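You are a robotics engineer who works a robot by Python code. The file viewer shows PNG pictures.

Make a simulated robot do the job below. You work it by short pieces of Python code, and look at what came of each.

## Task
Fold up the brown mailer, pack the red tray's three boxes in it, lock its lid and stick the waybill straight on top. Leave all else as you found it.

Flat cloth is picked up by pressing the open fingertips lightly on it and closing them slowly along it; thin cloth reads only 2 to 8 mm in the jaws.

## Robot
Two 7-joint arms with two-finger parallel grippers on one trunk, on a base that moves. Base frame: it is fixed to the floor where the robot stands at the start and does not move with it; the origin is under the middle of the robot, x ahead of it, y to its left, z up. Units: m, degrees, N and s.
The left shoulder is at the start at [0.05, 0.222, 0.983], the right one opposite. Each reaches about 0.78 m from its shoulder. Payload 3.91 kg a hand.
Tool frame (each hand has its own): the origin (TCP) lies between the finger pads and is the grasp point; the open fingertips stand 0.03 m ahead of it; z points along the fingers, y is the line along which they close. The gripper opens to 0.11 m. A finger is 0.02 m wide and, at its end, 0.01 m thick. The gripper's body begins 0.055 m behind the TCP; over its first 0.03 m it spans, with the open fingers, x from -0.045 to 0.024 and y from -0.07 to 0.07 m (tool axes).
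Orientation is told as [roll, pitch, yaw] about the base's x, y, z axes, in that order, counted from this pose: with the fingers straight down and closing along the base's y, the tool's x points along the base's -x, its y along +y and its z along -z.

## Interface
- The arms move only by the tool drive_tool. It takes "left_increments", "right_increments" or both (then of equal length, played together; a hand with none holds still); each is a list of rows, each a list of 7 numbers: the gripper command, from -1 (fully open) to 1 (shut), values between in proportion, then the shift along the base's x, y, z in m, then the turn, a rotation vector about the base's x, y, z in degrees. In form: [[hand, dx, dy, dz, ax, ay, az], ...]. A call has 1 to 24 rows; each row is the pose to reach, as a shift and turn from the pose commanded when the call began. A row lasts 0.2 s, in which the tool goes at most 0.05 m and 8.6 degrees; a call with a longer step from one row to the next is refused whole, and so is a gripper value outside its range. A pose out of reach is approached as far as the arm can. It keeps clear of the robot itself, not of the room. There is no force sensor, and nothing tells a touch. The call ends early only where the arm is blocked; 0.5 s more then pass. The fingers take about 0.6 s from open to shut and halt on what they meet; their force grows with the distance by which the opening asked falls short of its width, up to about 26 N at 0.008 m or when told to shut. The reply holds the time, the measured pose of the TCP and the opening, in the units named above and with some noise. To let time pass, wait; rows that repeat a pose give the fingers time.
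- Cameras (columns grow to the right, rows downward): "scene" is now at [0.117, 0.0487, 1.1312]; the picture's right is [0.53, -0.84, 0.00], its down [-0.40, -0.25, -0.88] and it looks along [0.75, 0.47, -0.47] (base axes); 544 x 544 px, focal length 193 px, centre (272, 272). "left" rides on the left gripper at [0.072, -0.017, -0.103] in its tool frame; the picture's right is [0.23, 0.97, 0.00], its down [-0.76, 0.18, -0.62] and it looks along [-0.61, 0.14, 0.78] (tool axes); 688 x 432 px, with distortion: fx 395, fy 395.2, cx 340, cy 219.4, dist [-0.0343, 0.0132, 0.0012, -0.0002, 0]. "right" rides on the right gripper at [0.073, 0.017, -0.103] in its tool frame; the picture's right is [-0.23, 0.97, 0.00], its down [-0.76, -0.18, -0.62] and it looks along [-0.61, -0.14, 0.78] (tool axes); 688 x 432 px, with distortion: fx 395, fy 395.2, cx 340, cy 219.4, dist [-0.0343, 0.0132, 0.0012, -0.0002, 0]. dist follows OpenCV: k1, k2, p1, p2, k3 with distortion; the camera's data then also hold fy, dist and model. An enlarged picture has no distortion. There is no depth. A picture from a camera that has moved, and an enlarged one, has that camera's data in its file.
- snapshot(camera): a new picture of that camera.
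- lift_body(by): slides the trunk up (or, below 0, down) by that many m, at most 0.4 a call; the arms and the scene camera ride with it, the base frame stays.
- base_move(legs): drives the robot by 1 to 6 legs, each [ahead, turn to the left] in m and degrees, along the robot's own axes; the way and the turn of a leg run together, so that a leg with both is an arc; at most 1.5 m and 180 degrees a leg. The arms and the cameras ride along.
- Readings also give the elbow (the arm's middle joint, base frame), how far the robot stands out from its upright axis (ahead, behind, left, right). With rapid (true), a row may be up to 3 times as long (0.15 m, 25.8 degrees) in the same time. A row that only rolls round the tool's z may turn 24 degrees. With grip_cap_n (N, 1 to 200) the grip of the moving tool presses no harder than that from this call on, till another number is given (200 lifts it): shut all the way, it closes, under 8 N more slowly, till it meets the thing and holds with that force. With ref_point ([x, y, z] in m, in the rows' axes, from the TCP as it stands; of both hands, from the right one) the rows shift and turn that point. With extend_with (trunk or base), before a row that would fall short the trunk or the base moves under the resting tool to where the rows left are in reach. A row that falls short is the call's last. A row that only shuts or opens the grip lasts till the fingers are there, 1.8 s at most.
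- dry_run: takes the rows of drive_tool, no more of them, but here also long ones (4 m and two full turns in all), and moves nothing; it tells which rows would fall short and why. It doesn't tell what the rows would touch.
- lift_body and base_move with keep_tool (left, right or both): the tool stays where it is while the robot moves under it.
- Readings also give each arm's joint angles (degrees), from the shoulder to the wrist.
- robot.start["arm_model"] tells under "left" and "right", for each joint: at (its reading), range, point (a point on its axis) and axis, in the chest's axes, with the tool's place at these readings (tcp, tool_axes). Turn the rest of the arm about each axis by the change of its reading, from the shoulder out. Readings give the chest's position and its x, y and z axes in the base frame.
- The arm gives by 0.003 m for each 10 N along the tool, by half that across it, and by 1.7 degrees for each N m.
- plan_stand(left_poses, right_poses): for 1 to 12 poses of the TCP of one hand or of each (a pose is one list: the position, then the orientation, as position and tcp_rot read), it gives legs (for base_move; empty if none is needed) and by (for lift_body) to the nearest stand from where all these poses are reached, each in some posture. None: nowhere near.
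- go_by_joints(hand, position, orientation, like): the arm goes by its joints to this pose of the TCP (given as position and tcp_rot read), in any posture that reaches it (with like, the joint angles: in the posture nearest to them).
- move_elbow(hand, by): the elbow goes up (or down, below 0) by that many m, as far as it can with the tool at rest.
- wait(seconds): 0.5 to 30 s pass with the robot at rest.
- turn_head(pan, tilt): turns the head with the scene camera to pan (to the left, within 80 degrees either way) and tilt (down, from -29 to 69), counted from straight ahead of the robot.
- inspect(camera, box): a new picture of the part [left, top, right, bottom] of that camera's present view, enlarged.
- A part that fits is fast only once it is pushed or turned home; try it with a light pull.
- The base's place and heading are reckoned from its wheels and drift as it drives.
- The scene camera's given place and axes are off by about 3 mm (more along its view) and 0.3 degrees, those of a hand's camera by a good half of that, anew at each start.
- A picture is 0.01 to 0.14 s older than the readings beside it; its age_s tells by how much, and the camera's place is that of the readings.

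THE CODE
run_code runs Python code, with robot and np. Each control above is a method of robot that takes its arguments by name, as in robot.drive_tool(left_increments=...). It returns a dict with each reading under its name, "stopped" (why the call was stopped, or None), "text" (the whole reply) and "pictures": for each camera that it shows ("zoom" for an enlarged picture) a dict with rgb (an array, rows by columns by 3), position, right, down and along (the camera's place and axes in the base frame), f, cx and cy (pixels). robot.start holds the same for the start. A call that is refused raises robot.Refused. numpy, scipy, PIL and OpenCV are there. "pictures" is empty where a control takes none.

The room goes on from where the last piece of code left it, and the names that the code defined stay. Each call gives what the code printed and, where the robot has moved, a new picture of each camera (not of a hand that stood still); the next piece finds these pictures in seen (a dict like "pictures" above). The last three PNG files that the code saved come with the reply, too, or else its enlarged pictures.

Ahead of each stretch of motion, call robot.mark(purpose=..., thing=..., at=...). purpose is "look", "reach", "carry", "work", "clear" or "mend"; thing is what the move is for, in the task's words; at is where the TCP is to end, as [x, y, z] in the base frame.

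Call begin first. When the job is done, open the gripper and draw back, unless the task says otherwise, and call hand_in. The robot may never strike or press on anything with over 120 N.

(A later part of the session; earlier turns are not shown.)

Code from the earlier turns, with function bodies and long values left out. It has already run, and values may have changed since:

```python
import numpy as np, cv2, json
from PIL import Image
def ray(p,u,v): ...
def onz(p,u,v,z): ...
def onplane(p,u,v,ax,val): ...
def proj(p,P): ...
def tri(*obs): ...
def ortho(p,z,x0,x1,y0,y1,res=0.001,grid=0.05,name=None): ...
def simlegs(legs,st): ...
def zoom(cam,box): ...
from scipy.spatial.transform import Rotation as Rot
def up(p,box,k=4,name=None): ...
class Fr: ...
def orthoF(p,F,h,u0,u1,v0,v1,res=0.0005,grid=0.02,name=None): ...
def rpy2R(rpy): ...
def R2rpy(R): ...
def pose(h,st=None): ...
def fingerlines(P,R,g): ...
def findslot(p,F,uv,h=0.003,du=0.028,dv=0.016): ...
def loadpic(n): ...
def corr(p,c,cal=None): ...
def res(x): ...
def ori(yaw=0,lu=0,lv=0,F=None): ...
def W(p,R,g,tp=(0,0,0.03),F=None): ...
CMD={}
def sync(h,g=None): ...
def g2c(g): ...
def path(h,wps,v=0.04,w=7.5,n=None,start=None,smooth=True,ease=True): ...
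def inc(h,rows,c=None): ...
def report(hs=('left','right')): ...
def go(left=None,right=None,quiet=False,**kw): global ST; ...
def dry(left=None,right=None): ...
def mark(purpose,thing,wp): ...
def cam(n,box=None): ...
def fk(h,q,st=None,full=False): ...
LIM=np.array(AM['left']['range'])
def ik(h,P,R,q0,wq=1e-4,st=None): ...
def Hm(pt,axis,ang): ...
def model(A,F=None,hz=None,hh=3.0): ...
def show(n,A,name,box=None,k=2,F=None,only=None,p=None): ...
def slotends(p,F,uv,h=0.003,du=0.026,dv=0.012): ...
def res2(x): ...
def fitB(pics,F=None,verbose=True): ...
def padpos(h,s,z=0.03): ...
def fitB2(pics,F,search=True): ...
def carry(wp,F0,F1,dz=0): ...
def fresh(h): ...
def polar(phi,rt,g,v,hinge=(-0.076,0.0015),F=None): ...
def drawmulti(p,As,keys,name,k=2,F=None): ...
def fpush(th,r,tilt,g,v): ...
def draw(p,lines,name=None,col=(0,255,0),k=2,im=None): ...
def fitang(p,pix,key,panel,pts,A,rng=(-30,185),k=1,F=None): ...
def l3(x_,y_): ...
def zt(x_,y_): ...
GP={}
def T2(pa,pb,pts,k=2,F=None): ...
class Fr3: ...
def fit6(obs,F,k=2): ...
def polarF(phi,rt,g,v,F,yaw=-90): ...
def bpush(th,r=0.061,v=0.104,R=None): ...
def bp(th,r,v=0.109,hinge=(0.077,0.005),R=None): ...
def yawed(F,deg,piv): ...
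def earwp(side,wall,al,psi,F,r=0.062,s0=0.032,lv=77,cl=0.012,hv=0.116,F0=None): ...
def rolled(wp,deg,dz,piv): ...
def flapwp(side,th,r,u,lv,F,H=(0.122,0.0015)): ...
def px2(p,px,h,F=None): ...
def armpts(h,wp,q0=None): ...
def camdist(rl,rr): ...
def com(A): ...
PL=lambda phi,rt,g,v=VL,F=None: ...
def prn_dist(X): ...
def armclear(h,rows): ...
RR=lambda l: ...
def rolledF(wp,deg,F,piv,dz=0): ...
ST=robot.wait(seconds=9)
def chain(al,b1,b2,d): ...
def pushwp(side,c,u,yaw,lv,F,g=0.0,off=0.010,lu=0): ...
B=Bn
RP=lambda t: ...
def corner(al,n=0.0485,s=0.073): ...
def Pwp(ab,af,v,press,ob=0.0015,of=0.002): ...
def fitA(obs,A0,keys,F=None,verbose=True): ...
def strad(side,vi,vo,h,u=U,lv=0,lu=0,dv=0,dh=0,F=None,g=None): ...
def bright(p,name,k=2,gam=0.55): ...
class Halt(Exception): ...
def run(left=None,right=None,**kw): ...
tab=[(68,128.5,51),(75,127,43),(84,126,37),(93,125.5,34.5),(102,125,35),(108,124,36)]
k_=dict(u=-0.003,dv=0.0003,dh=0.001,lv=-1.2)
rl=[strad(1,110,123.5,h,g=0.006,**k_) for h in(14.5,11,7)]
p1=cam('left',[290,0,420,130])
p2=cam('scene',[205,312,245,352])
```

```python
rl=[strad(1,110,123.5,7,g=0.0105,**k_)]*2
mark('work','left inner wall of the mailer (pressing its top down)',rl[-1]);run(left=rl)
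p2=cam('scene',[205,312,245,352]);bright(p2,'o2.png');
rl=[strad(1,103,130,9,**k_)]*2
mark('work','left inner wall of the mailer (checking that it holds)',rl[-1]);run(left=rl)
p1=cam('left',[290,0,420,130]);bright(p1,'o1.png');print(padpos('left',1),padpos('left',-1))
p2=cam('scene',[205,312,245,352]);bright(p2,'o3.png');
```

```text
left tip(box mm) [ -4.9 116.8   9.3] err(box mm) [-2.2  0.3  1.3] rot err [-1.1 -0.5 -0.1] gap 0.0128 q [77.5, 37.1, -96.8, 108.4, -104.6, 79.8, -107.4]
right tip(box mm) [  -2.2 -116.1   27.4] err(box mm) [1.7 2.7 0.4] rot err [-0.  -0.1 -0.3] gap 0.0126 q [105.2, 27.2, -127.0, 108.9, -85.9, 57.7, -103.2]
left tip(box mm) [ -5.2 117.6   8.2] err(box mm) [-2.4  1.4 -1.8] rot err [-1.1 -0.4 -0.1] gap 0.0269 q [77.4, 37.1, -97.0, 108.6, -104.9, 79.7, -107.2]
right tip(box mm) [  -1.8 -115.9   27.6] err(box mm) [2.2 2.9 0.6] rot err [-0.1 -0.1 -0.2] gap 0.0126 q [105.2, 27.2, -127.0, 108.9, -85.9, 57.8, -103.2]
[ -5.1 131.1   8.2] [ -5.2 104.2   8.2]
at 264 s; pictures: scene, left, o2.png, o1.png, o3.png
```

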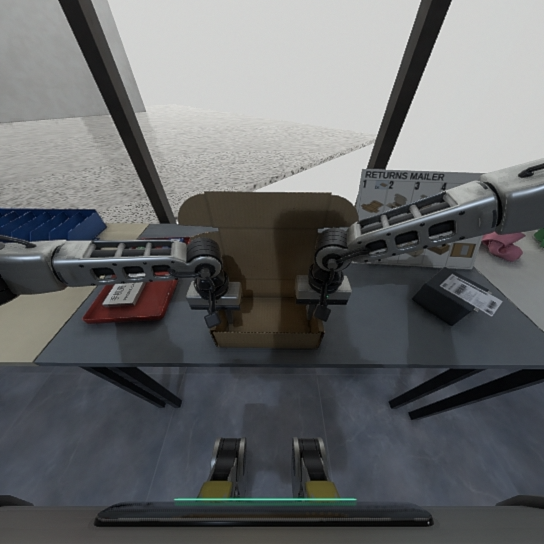

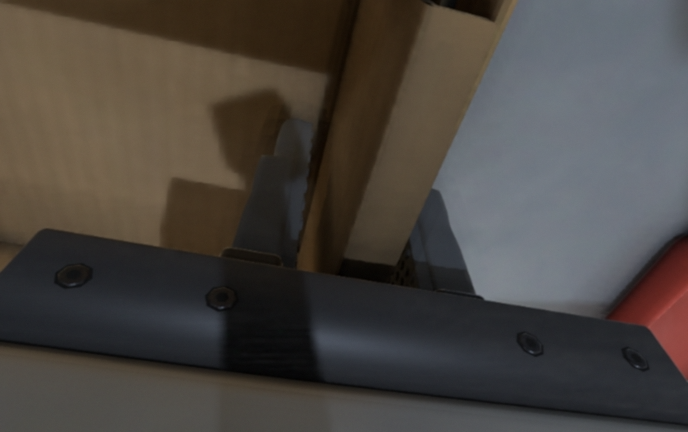

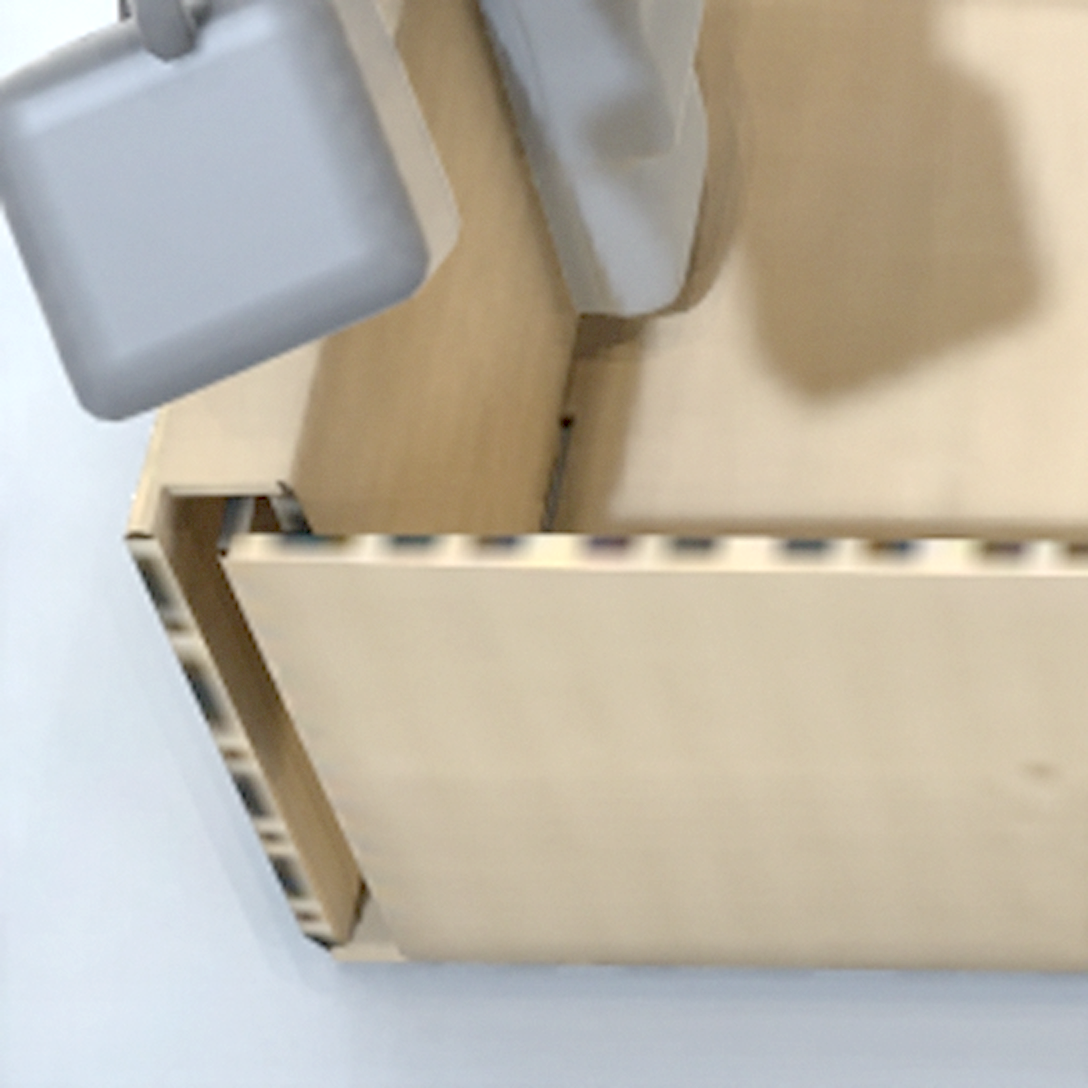

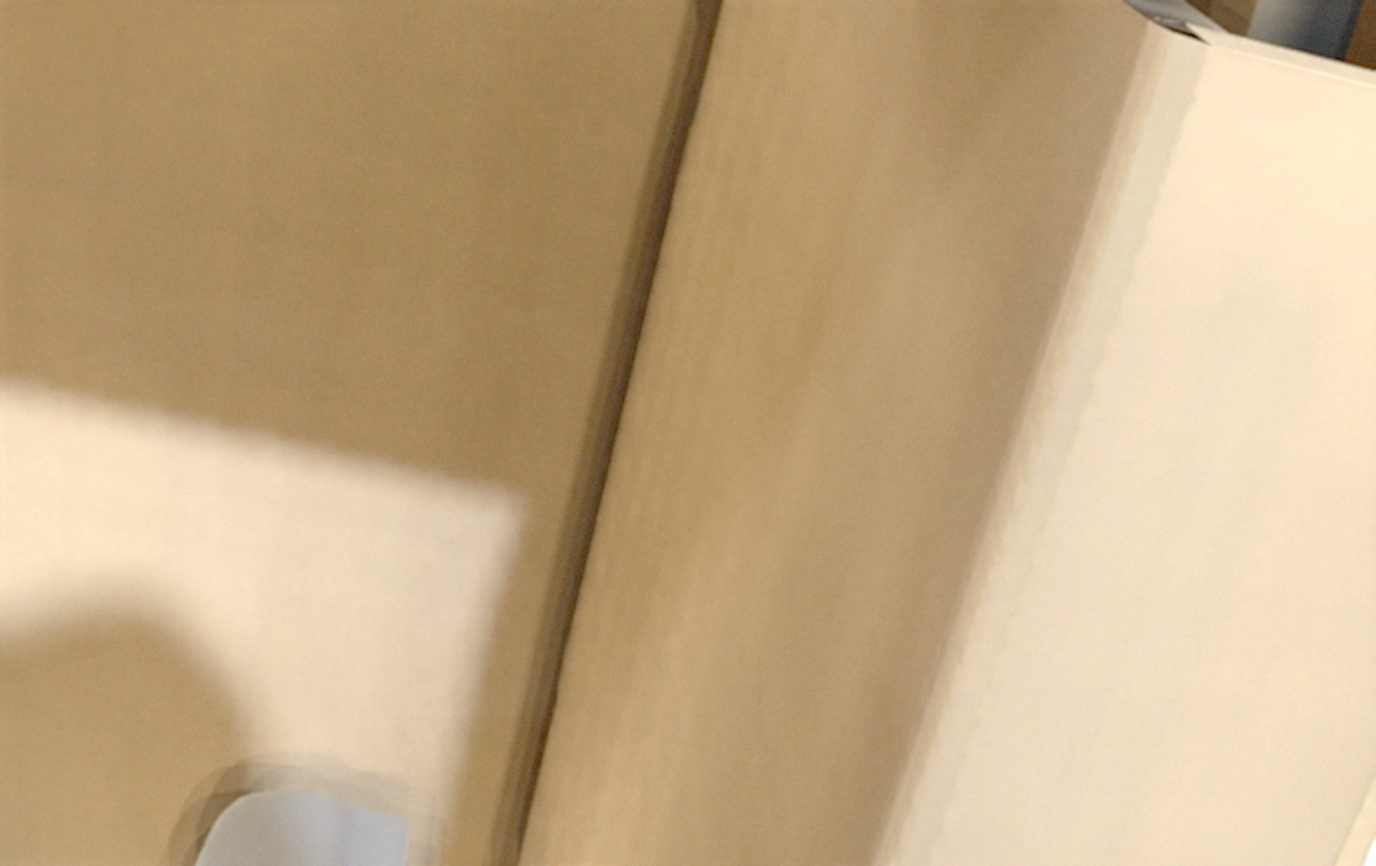

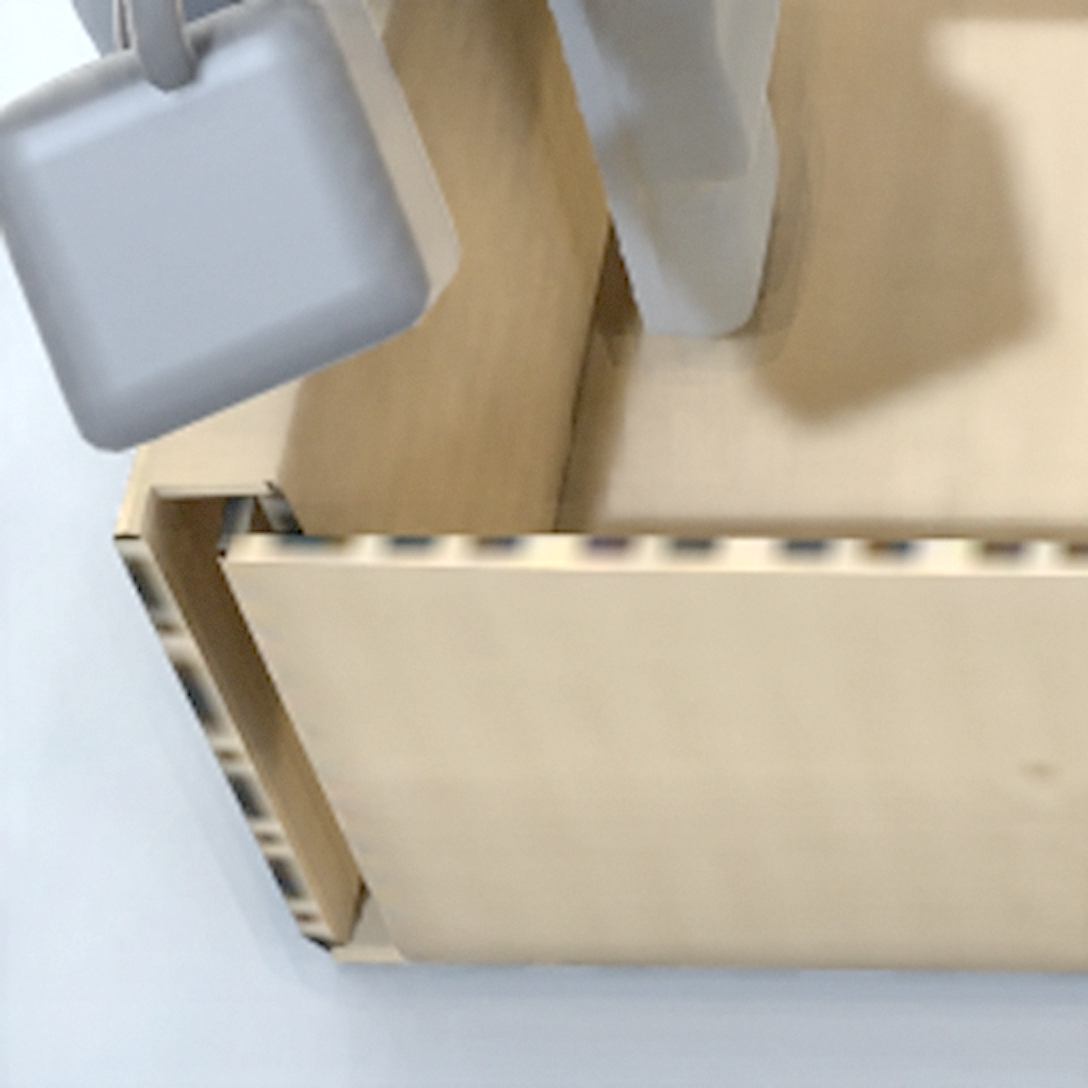

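```python
print(LIM.tolist())
for k,v in GP.items(): print(k,(B.l(np.array(v))*1000).round(0).tolist() if not isinstance(v,dict) else {a:(B.l(np.array(b))*1000).round(0).tolist() for a,b in v.items()})
pt=cam('scene',[85,225,195,325]);Image.fromarray(up(pt,(0,0,544,544),2)).save('o1.png')
q0=np.array([77.2,82.1,-120.9,110.0,-17.9,48.0,-122.4])
for yaw in(-270,-180,-135,-90,-45,0,45):
    wp=W([0.08,-0.115,0.26],ori(yaw,0,-90),0)
    q=q0.copy();q[6]=np.clip(-122-(yaw+90),-170,170)
    q,e,a=ik('right',wp[0],wp[1],q);print(yaw,q.round(0),round(e,4),round(a,1))
```

```text
[[-66.0, 170.0], [-23.0, 147.0], [-147.0, 147.0], [2.0, 144.0], [-164.0, 164.0], [-115.0, 115.0], [-172.0, 172.0]]
white_nr [42.0, 377.0, 16.0]
white_nl [35.0, 458.0, 15.0]
white_fr [189.0, 390.0, 20.0]
white_fl [186.0, 473.0, 15.0]
blue_nr [216.0, 336.0, 21.0]
blue_nl [218.0, 392.0, 23.0]
green_nr [231.0, 430.0, 22.0]
green_nl [232.0, 481.0, 21.0]
tray_nr [3.0, 282.0, 19.0]
tray_nl [-15.0, 471.0, 21.0]
blue_fr [341.0, 334.0, 22.0]
blue_fl [343.0, 390.0, 22.0]
green_fr [330.0, 431.0, 22.0]
green_fl [330.0, 483.0, 22.0]
tray_fr [355.0, 313.0, 19.0]
tray_fl [339.0, 509.0, 19.0]
-270 [  88.   57. -102.   89.    8.   59.   74.] 0.0 0.0
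-180 [  88.   57. -102.   89.    8.   59.  -16.] 0.0 0.0
-135 [  88.   57. -102.   89.    8.   59.  -61.] 0.0 0.0
-90 [  88.   57. -102.   89.    8.   59. -106.] 0.0 0.0
-45 [  88.   57. -102.   89.    8.   59. -151.] 0.0 0.0
0 [  51.   51.  -49.   89.  -28.   63. -171.] 0.0 0.0
45 [  35.    5.   16.   95.  -90.  104. -171.] 0.0086 15.0
at 264 s; pictures: o1.png
```

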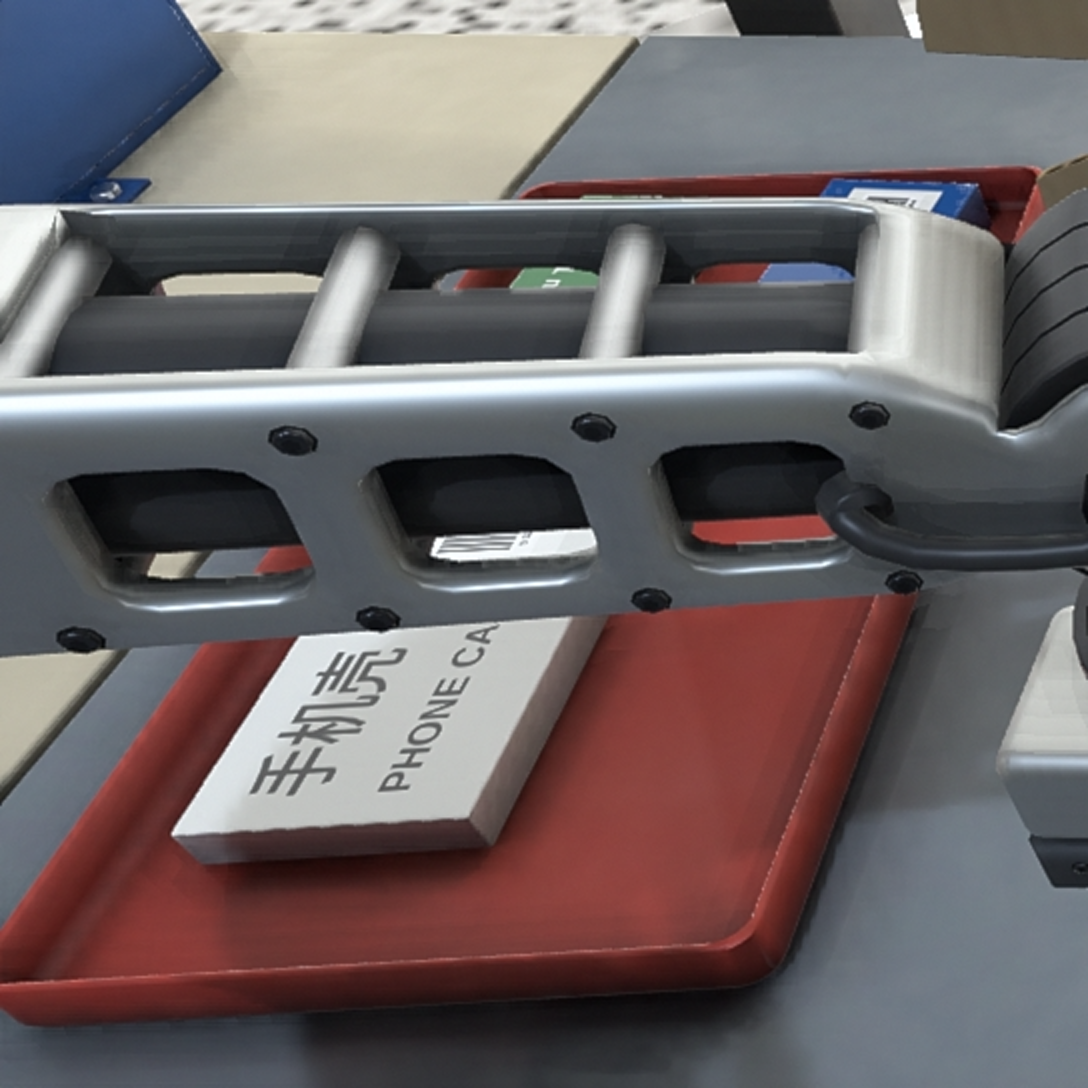

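```python
wl=[strad(1,101,132,60,u=-0.003),strad(1,102,140,100,u=-0.004),W([0.01,0.22,0.13],ori(2,0,0),0.07),W([0.09,0.39,0.11],ori(5.4,0,0),0.098),W([0.113,0.4245,0.07],ori(5.4,0,0),0.098)]
rl=path('left',wl,v=[0.03,0.04,0.048,0.048,0.035])
o_=strad(-1,102,131,28,dv=-0.002,dh=-0.001)
wr=[strad(-1,102,131,70,dv=-0.002),W([-0.004,-0.125,0.105],ori(-8,0,-3),0.028),W([-0.004,-0.18,0.16],ori(-70,0,-28),0.028),W([0.01,-0.225,0.21],ori(-140,0,-55),0.028),W([0.04,-0.235,0.25],ori(-205,0,-77),0.028),W([0.083,-0.21,0.263],ori(-270,0,-90),0.028)]
RRW=[o_]+path('right',wr,v=[0.03,0.04,0.04,0.04,0.04,0.04],w=8.4,start=o_)
print(len(rl),len(RRW));dry(left=rl);dry(right=RRW)
for c in([0.2795,0.363],[0.2805,0.456]):
    for t in(0,-15,-25):
        wp=W(c+[0.007],ori(0,t,0),0.07);q,e,a=ik('left',wp[0],wp[1],[70,50,-80,70,-80,70,-110]);print(c,t,q.round(0),round(e,4))
```

```text
13 37
every row is in reach
right hand would fall short: row 18, 19, 20, 21, 22, 23, 24 (row 18: joint 7 at its end (1 is at the shoulder); short by 0.004 m and 115.0 degrees; another posture of the arm reaches the last pose; with extend_with the robot looks for a place from which the rows are in reach)
[0.2795, 0.363] 0 [  80.   22. -100.   22.  -90.   59. -171.] 0.018
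[0.2795, 0.363] -15 [  79.   27.  -98.   29.  -90.   54. -171.] 0.0069
[0.2795, 0.363] -25 [  78.   32.  -98.   38.  -90.   47. -171.] 0.0016
[0.2805, 0.456] 0 [  79.   29. -105.   23.  -90.   51. -171.] 0.0262
[0.2805, 0.456] -15 [  79.   33. -103.   29.  -90.   45. -171.] 0.015
[0.2805, 0.456] -25 [  78.   37. -103.   34.  -90.   39. -171.] 0.009
at 264 s; pictures: scene
```

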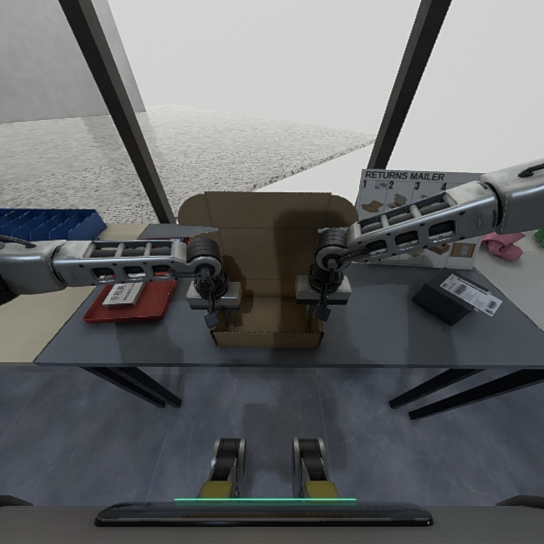

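```python
for c in([0.2795,0.363],[0.2805,0.456]):
    for t in(0,-15,-25,-32):
        wp=W(c+[0.008],ori(180,t,0),0.07);q,e,a=ik('left',wp[0],wp[1],[70,50,-80,70,-80,70,0]);print(c,t,q.round(0),round(e,4))
q=np.array(ST['right_joint angles'])
for i,r_ in enumerate(RRW):
    q,e,a=ik('right',r_[0],r_[1],q)
    if i%4==0: print(i,q.round(0),round(e,4),(B.l(r_[0]+r_[1]@[0,0,.03])*1000).round(0),(B.l(r_[0]+r_[1]@[0.085,0.017,-0.105])*1000).round(0))
dry(right=RRW[:20])
```

```text
[0.2795, 0.363] 0 [ 78.  16. -86.   8. -94.  62.  -9.] 0.0175
[0.2795, 0.363] -15 [ 77.  17. -81.   8. -94.  59. -11.] 0.0045
[0.2795, 0.363] -25 [ 75.  31. -86.  33. -95.  52.   2.] 0.0
[0.2795, 0.363] -32 [  72.   38.  -85.   46. -102.   44.   12.] 0.0
[0.2805, 0.456] 0 [ 77.  24. -94.   8. -85.  54. -16.] 0.0265
[0.2805, 0.456] -15 [ 76.  25. -91.   8. -81.  51. -20.] 0.0138
[0.2805, 0.456] -25 [ 75.  27. -83.   8. -82.  49. -24.] 0.0055
[0.2805, 0.456] -32 [ 73.  30. -79.  12. -82.  46. -26.] 0.0
0 [ 105.   28. -127.  109.  -86.   58. -103.] 0.0 [  -4. -119.   27.] [ -89. -102.  162.]
4 [ 116.   40. -122.  113.  -71.   64.  -96.] 0.0 [  -5. -135.  122.] [ -75. -109.  264.]
8 [ 118.   53. -122.  114.  -62.   61.  -81.] 0.0 [  -6. -163.  147.] [ -40. -139.  302.]
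12 [ 120.   64. -124.  112.  -53.   61.  -65.] 0.0 [  -4. -189.  168.] [   4. -186.  328.]
16 [ 120.   69. -125.  105.  -38.   65.  -51.] 0.0 [   1. -211.  191.] [  58. -251.  335.]
20 [ 120.   74. -127.  102.  -27.   65.  -31.] 0.0 [  10. -226.  212.] [  90. -316.  319.]
24 [ 118.   71. -129.   93.  -12.   71.  -11.] 0.0 [  22. -233.  234.] [ 115. -356.  278.]
28 [ 116.   69. -132.   89.    1.   72.   11.] 0.0 [  40. -235.  250.] [ 110. -378.  230.]
32 [ 113.   62. -136.   82.   13.   78.   36.] 0.0 [  59. -227.  258.] [  94. -369.  192.]
36 [ 111.   56. -139.   78.   25.   79.   62.] 0.0 [  83. -210.  263.] [  66. -345.  178.]
every row is in reach
at 264 s; pictures: scene
```

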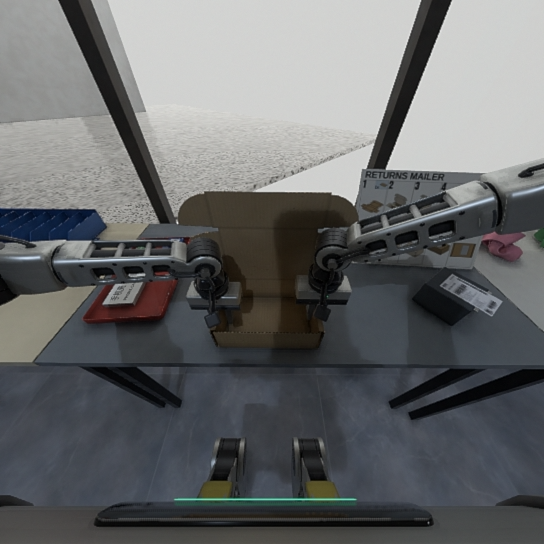

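```python
mark('reach','phone case box in the red tray',rl[-1])
run(left=rl,right=RRW[:13])
pl=cam('left');ps=cam('scene',[80,170,360,420])
Image.fromarray(up(pl,(0,0,688,432),2)).save('o2.png')
AB=dict(front=88.5,back=88,beL=88,feL=88,outL=89,topL=90,inL=90,feR=88,beR=88,outR=89,topR=90,inR=90)
show('scene',AB,'o1.png',p=ps,only=['front','back','topL','topR','lid','flap','base']);
```

```text
left tip(box mm) [111.6 424.7  69.2] err(box mm) [-1.4  0.8 -0.8] rot err [-1.1 -0.1 -0.3] gap 0.0981 q [81.6, 56.8, -87.5, 66.3, -91.3, 83.7, -166.0]
right tip(box mm) [  -1.9 -187.5  167.5] err(box mm) [ 2.1  1.  -0.8] rot err [ 0.   0.4 -0.2] gap 0.0289 q [117.9, 63.7, -122.0, 112.1, -53.5, 60.6, -64.5]
at 267 s; pictures: scene, right, left, o2.png, o1.png
```

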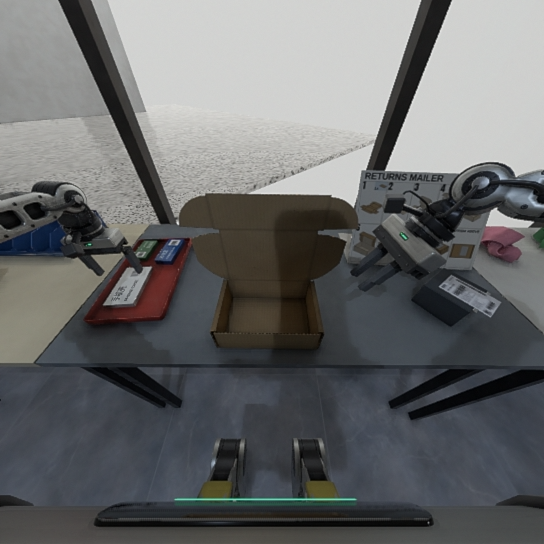

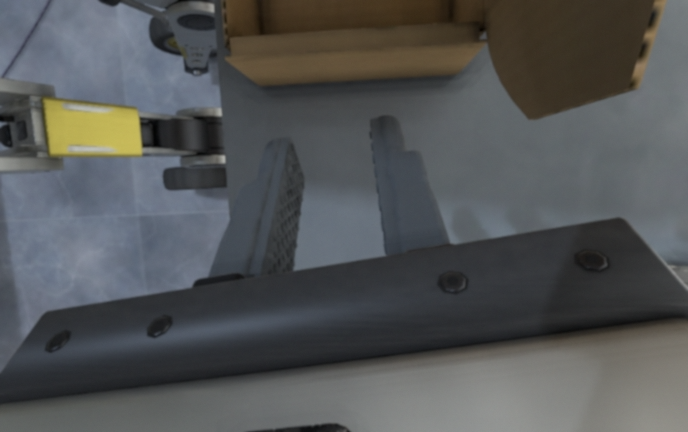

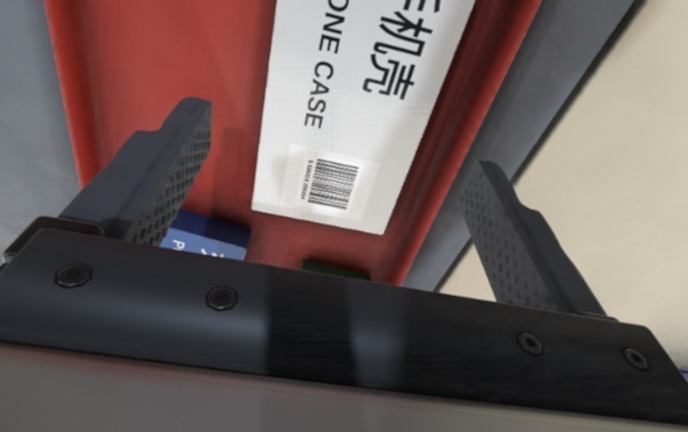

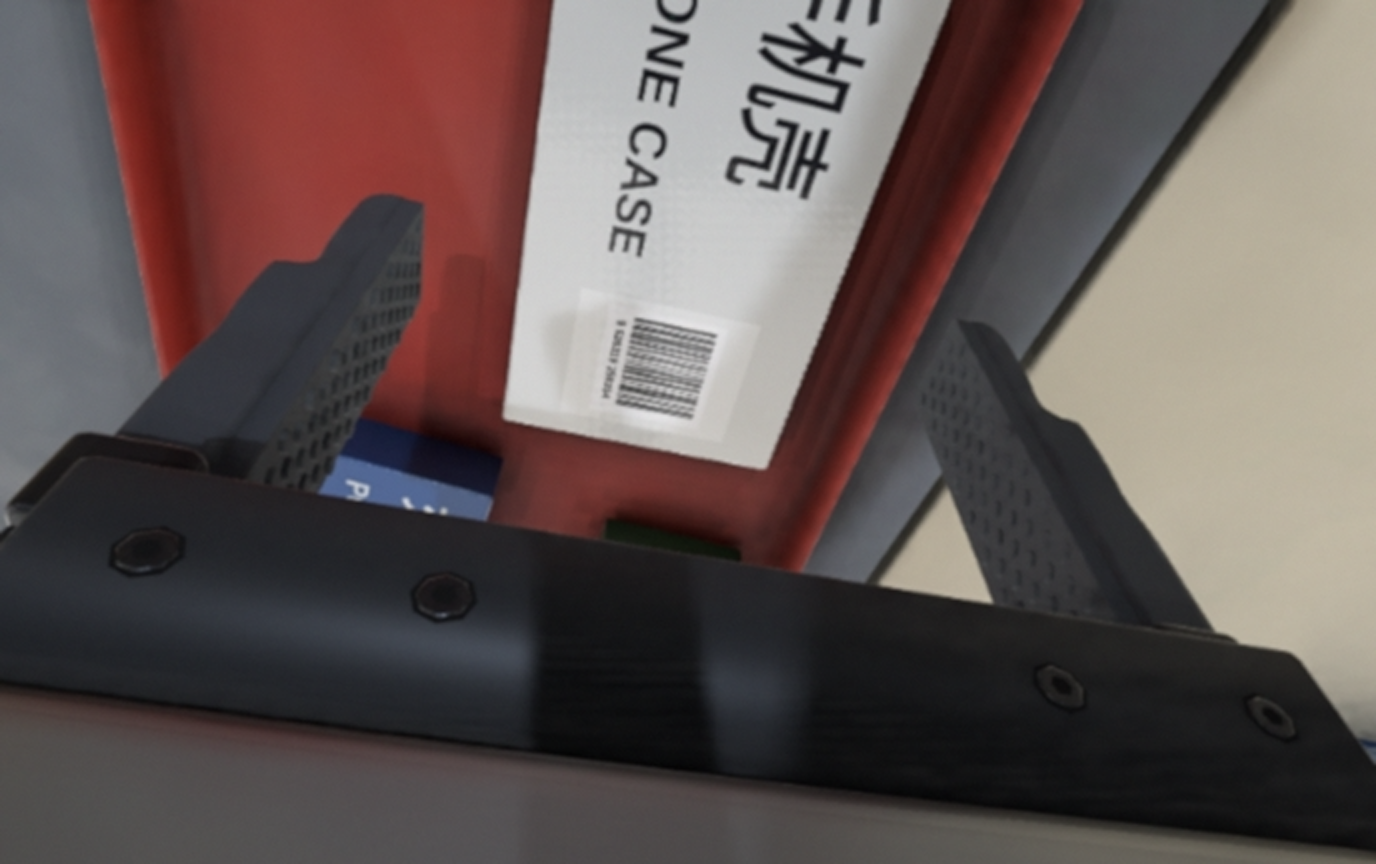

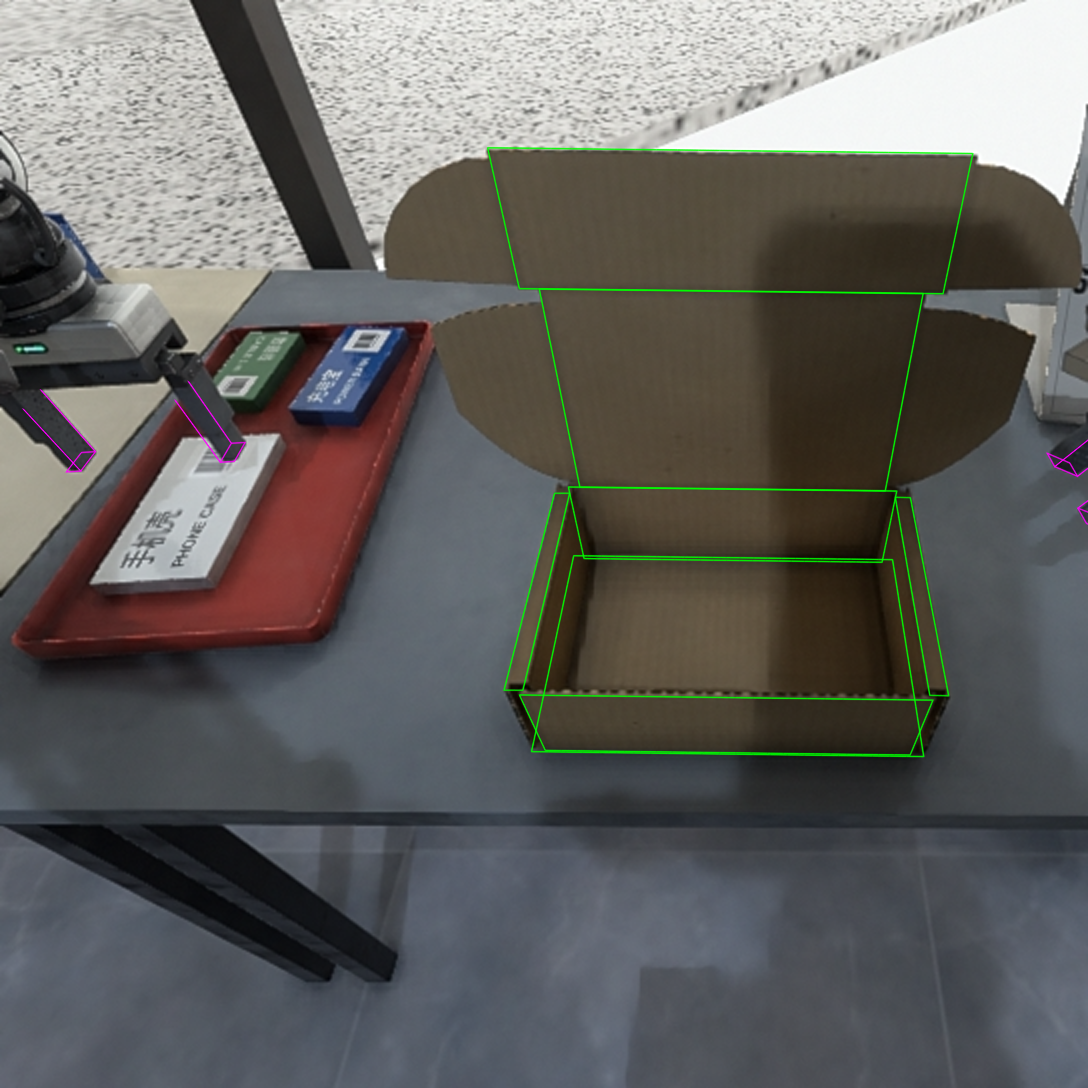

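```python
o=T2(pl,ps,{'wfr':((503,419),(280,434)),'wfl':((768,468),(182,438)),'bnl':((495,495),(290,408))})
h=0.0175
for n,px in dict(r0=(552,0),r1=(503,419),l0=(950,0),l1=(768,468)).items(): print(n,px2(pl,px,h).round(1))
for n,px in dict(nr=(207,579),nl=(90,582)).items(): print(n,px2(ps,px,h).round(1))
for n,px in dict(rim0=(1081,0),rim1=(940,280),rim2=(805,570)).items(): print(n,px2(pl,px,0.02).round(1))
for n,px in dict(nr_bottom=(214,590),nl_bottom=(104,593)).items(): print(n,[px2(ps,px,h_).round(1).tolist() for h_ in(0.0,0.002,0.004)])
orthoF(pl,B,0.0175,0.04,0.22,0.36,0.52,res=0.0002,grid=0.01,name='o1.png');
```

```text
wfr [191.5 392.7  16.3] 0.4
wfl [183.5 472.7  17.3] 0.9
bnl [220.7 395.8  19.2] 1.2
r0 [ 78.7 382.7  17.5]
r1 [190.1 392.9  17.5]
l0 [ 52.6 460.6  17.5]
l1 [182.2 472.7  17.5]
nr [ 39.7 376.4  17.5]
nl [ 35.9 458.1  17.5]
rim0 [ 43.8 484.9  20. ]
rim1 [108.8 489.2  20. ]
rim2 [217.8 500.3  20. ]
nr_bottom [[42.3, 381.4, 0.0], [41.0, 379.7, 2.0], [39.6, 378.0, 4.0]]
nl_bottom [[38.5, 460.2, 0.0], [37.2, 458.2, 2.0], [35.8, 456.1, 4.0]]
at 267 s; pictures: o1.png
```

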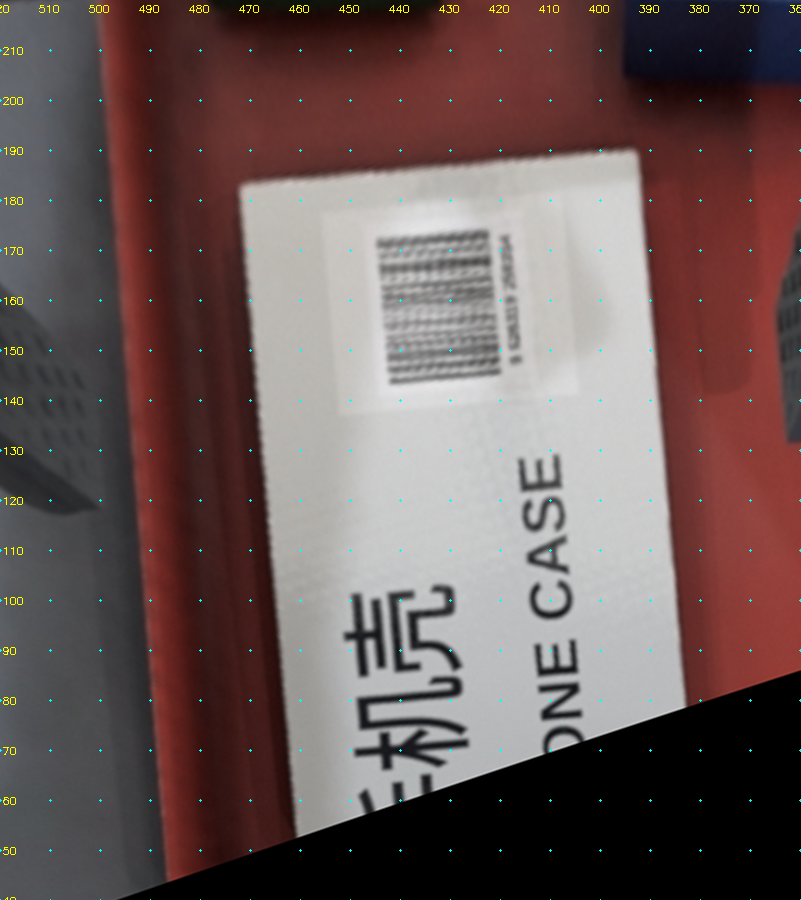

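```python
Rg=ori(5.3,0,0)
rl=path('left',[W([0.113,0.425,0.035],Rg,0.091),W([0.113,0.425,0.0065],Rg,0.091)],v=[0.02,0.012])
rl+=[W([0.113,0.425,0.0065],Rg,0.074)]*2
mark('reach','phone case box in the red tray',rl[-1])
run(left=rl,right=RRW[13:13+len(rl)]);nr=13+len(rl)
pl=cam('left');Image.fromarray(up(pl,(0,0,688,432),2)).save('o2.png')
```

```text
left tip(box mm) [110.4 423.1   5.4] err(box mm) [-2.8 -1.3 -1.1] rot err [-1.2 -0.4 -0.1] gap 0.0785 q [74.5, 54.5, -88.3, 62.4, -91.8, 75.5, -167.5]
right tip(box mm) [   9.  -221.5  206.4] err(box mm) [ 0.7  1.8 -0.4] rot err [ 0.3  0.1 -0.1] gap 0.0289 q [115.3, 73.8, -121.6, 102.8, -31.4, 64.3, -35.0]
at 269 s; pictures: scene, right, left, o2.png
```

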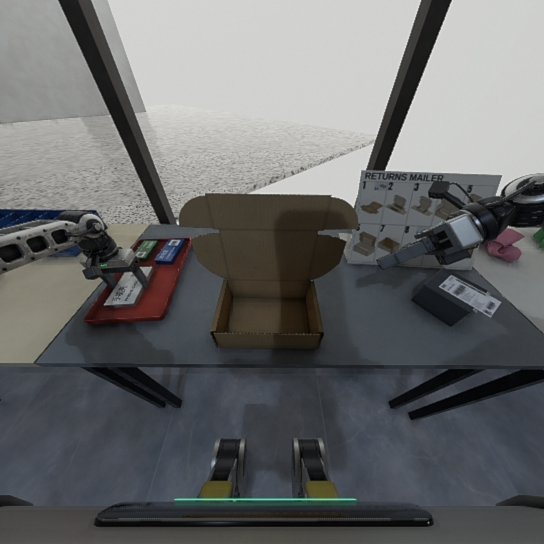

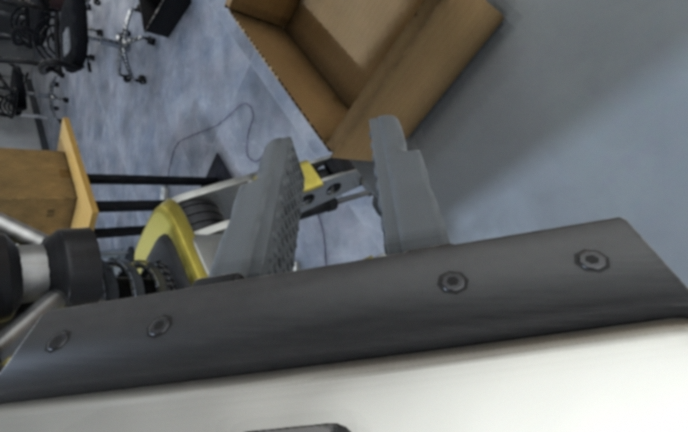

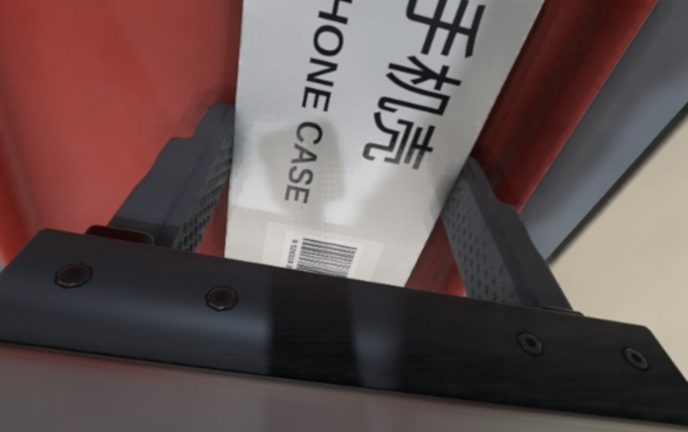

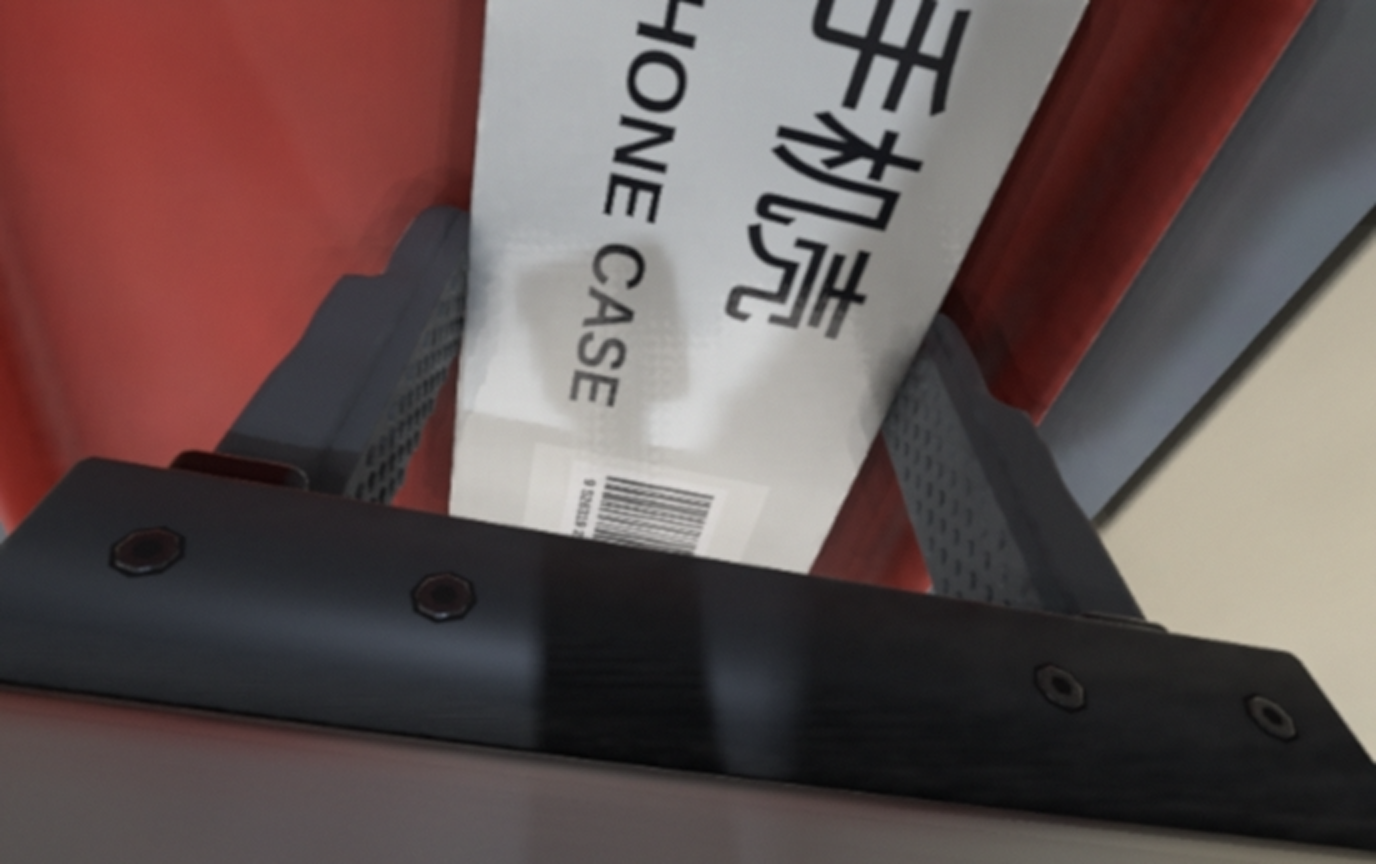

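```python
P,R,g=CMD['left'];tip=P+R@[0,0,.03]+B.R@[-0.0015,0.0003,-0.002]
R=Rot.from_rotvec(B.R@np.radians([-1.25,-0.2,0])).as_matrix()@R;CMD['left']=(tip-R@[0,0,.03],R,g)
G=0.074
wl=[W([0.108,0.42,0.045],ori(8,0,0),G),W([0.06,0.35,0.10],ori(42,0,0),G),W([0.005,0.24,0.112],ori(80,0,0),G),W([-0.003,0.11,0.11],ori(90,0,0),G),W([-0.003,0.012,0.10],ori(90,0,0),G),W([-0.003,0.0,0.06],ori(90,0,0),G),W([-0.003,0.0,0.02],ori(90,0,0),G),W([-0.003,0,0.0065],ori(90,0,0),G)]
rl=path('left',wl,v=[0.025,0.04,0.045,0.045,0.04,0.025,0.02,0.009],w=8.3)
print(len(rl),len(RRW)-nr);dry(left=rl)
mark('carry','phone case box into the mailer',rl[-1])
run(left=rl,right=RRW[nr:])
pl=cam('left');Image.fromarray(up(pl,(0,0,688,432),2)).save('o2.png');ps=show('scene',AB,'o1.png',box=[170,170,400,400],only=['front','topL','topR','lid','flap'])
```

```text
21 17
every row is in reach
left tip(box mm) [-3.1 -1.5  6.8] err(box mm) [ 0.  -1.7  0.3] rot err [ 0.4  0.3 -0.3] gap 0.0784 q [77.3, 14.9, -97.5, 94.5, -103.0, 80.9, -9.3]
right tip(box mm) [  84.4 -208.6  263.8] err(box mm) [1.2 1.4 0.8] rot err [ 0.   0.2 -0.4] gap 0.0289 q [99.8, 60.8, -121.0, 78.5, 15.4, 75.4, 68.6]
at 274 s; pictures: scene, right, left, o2.png, o1.png
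```

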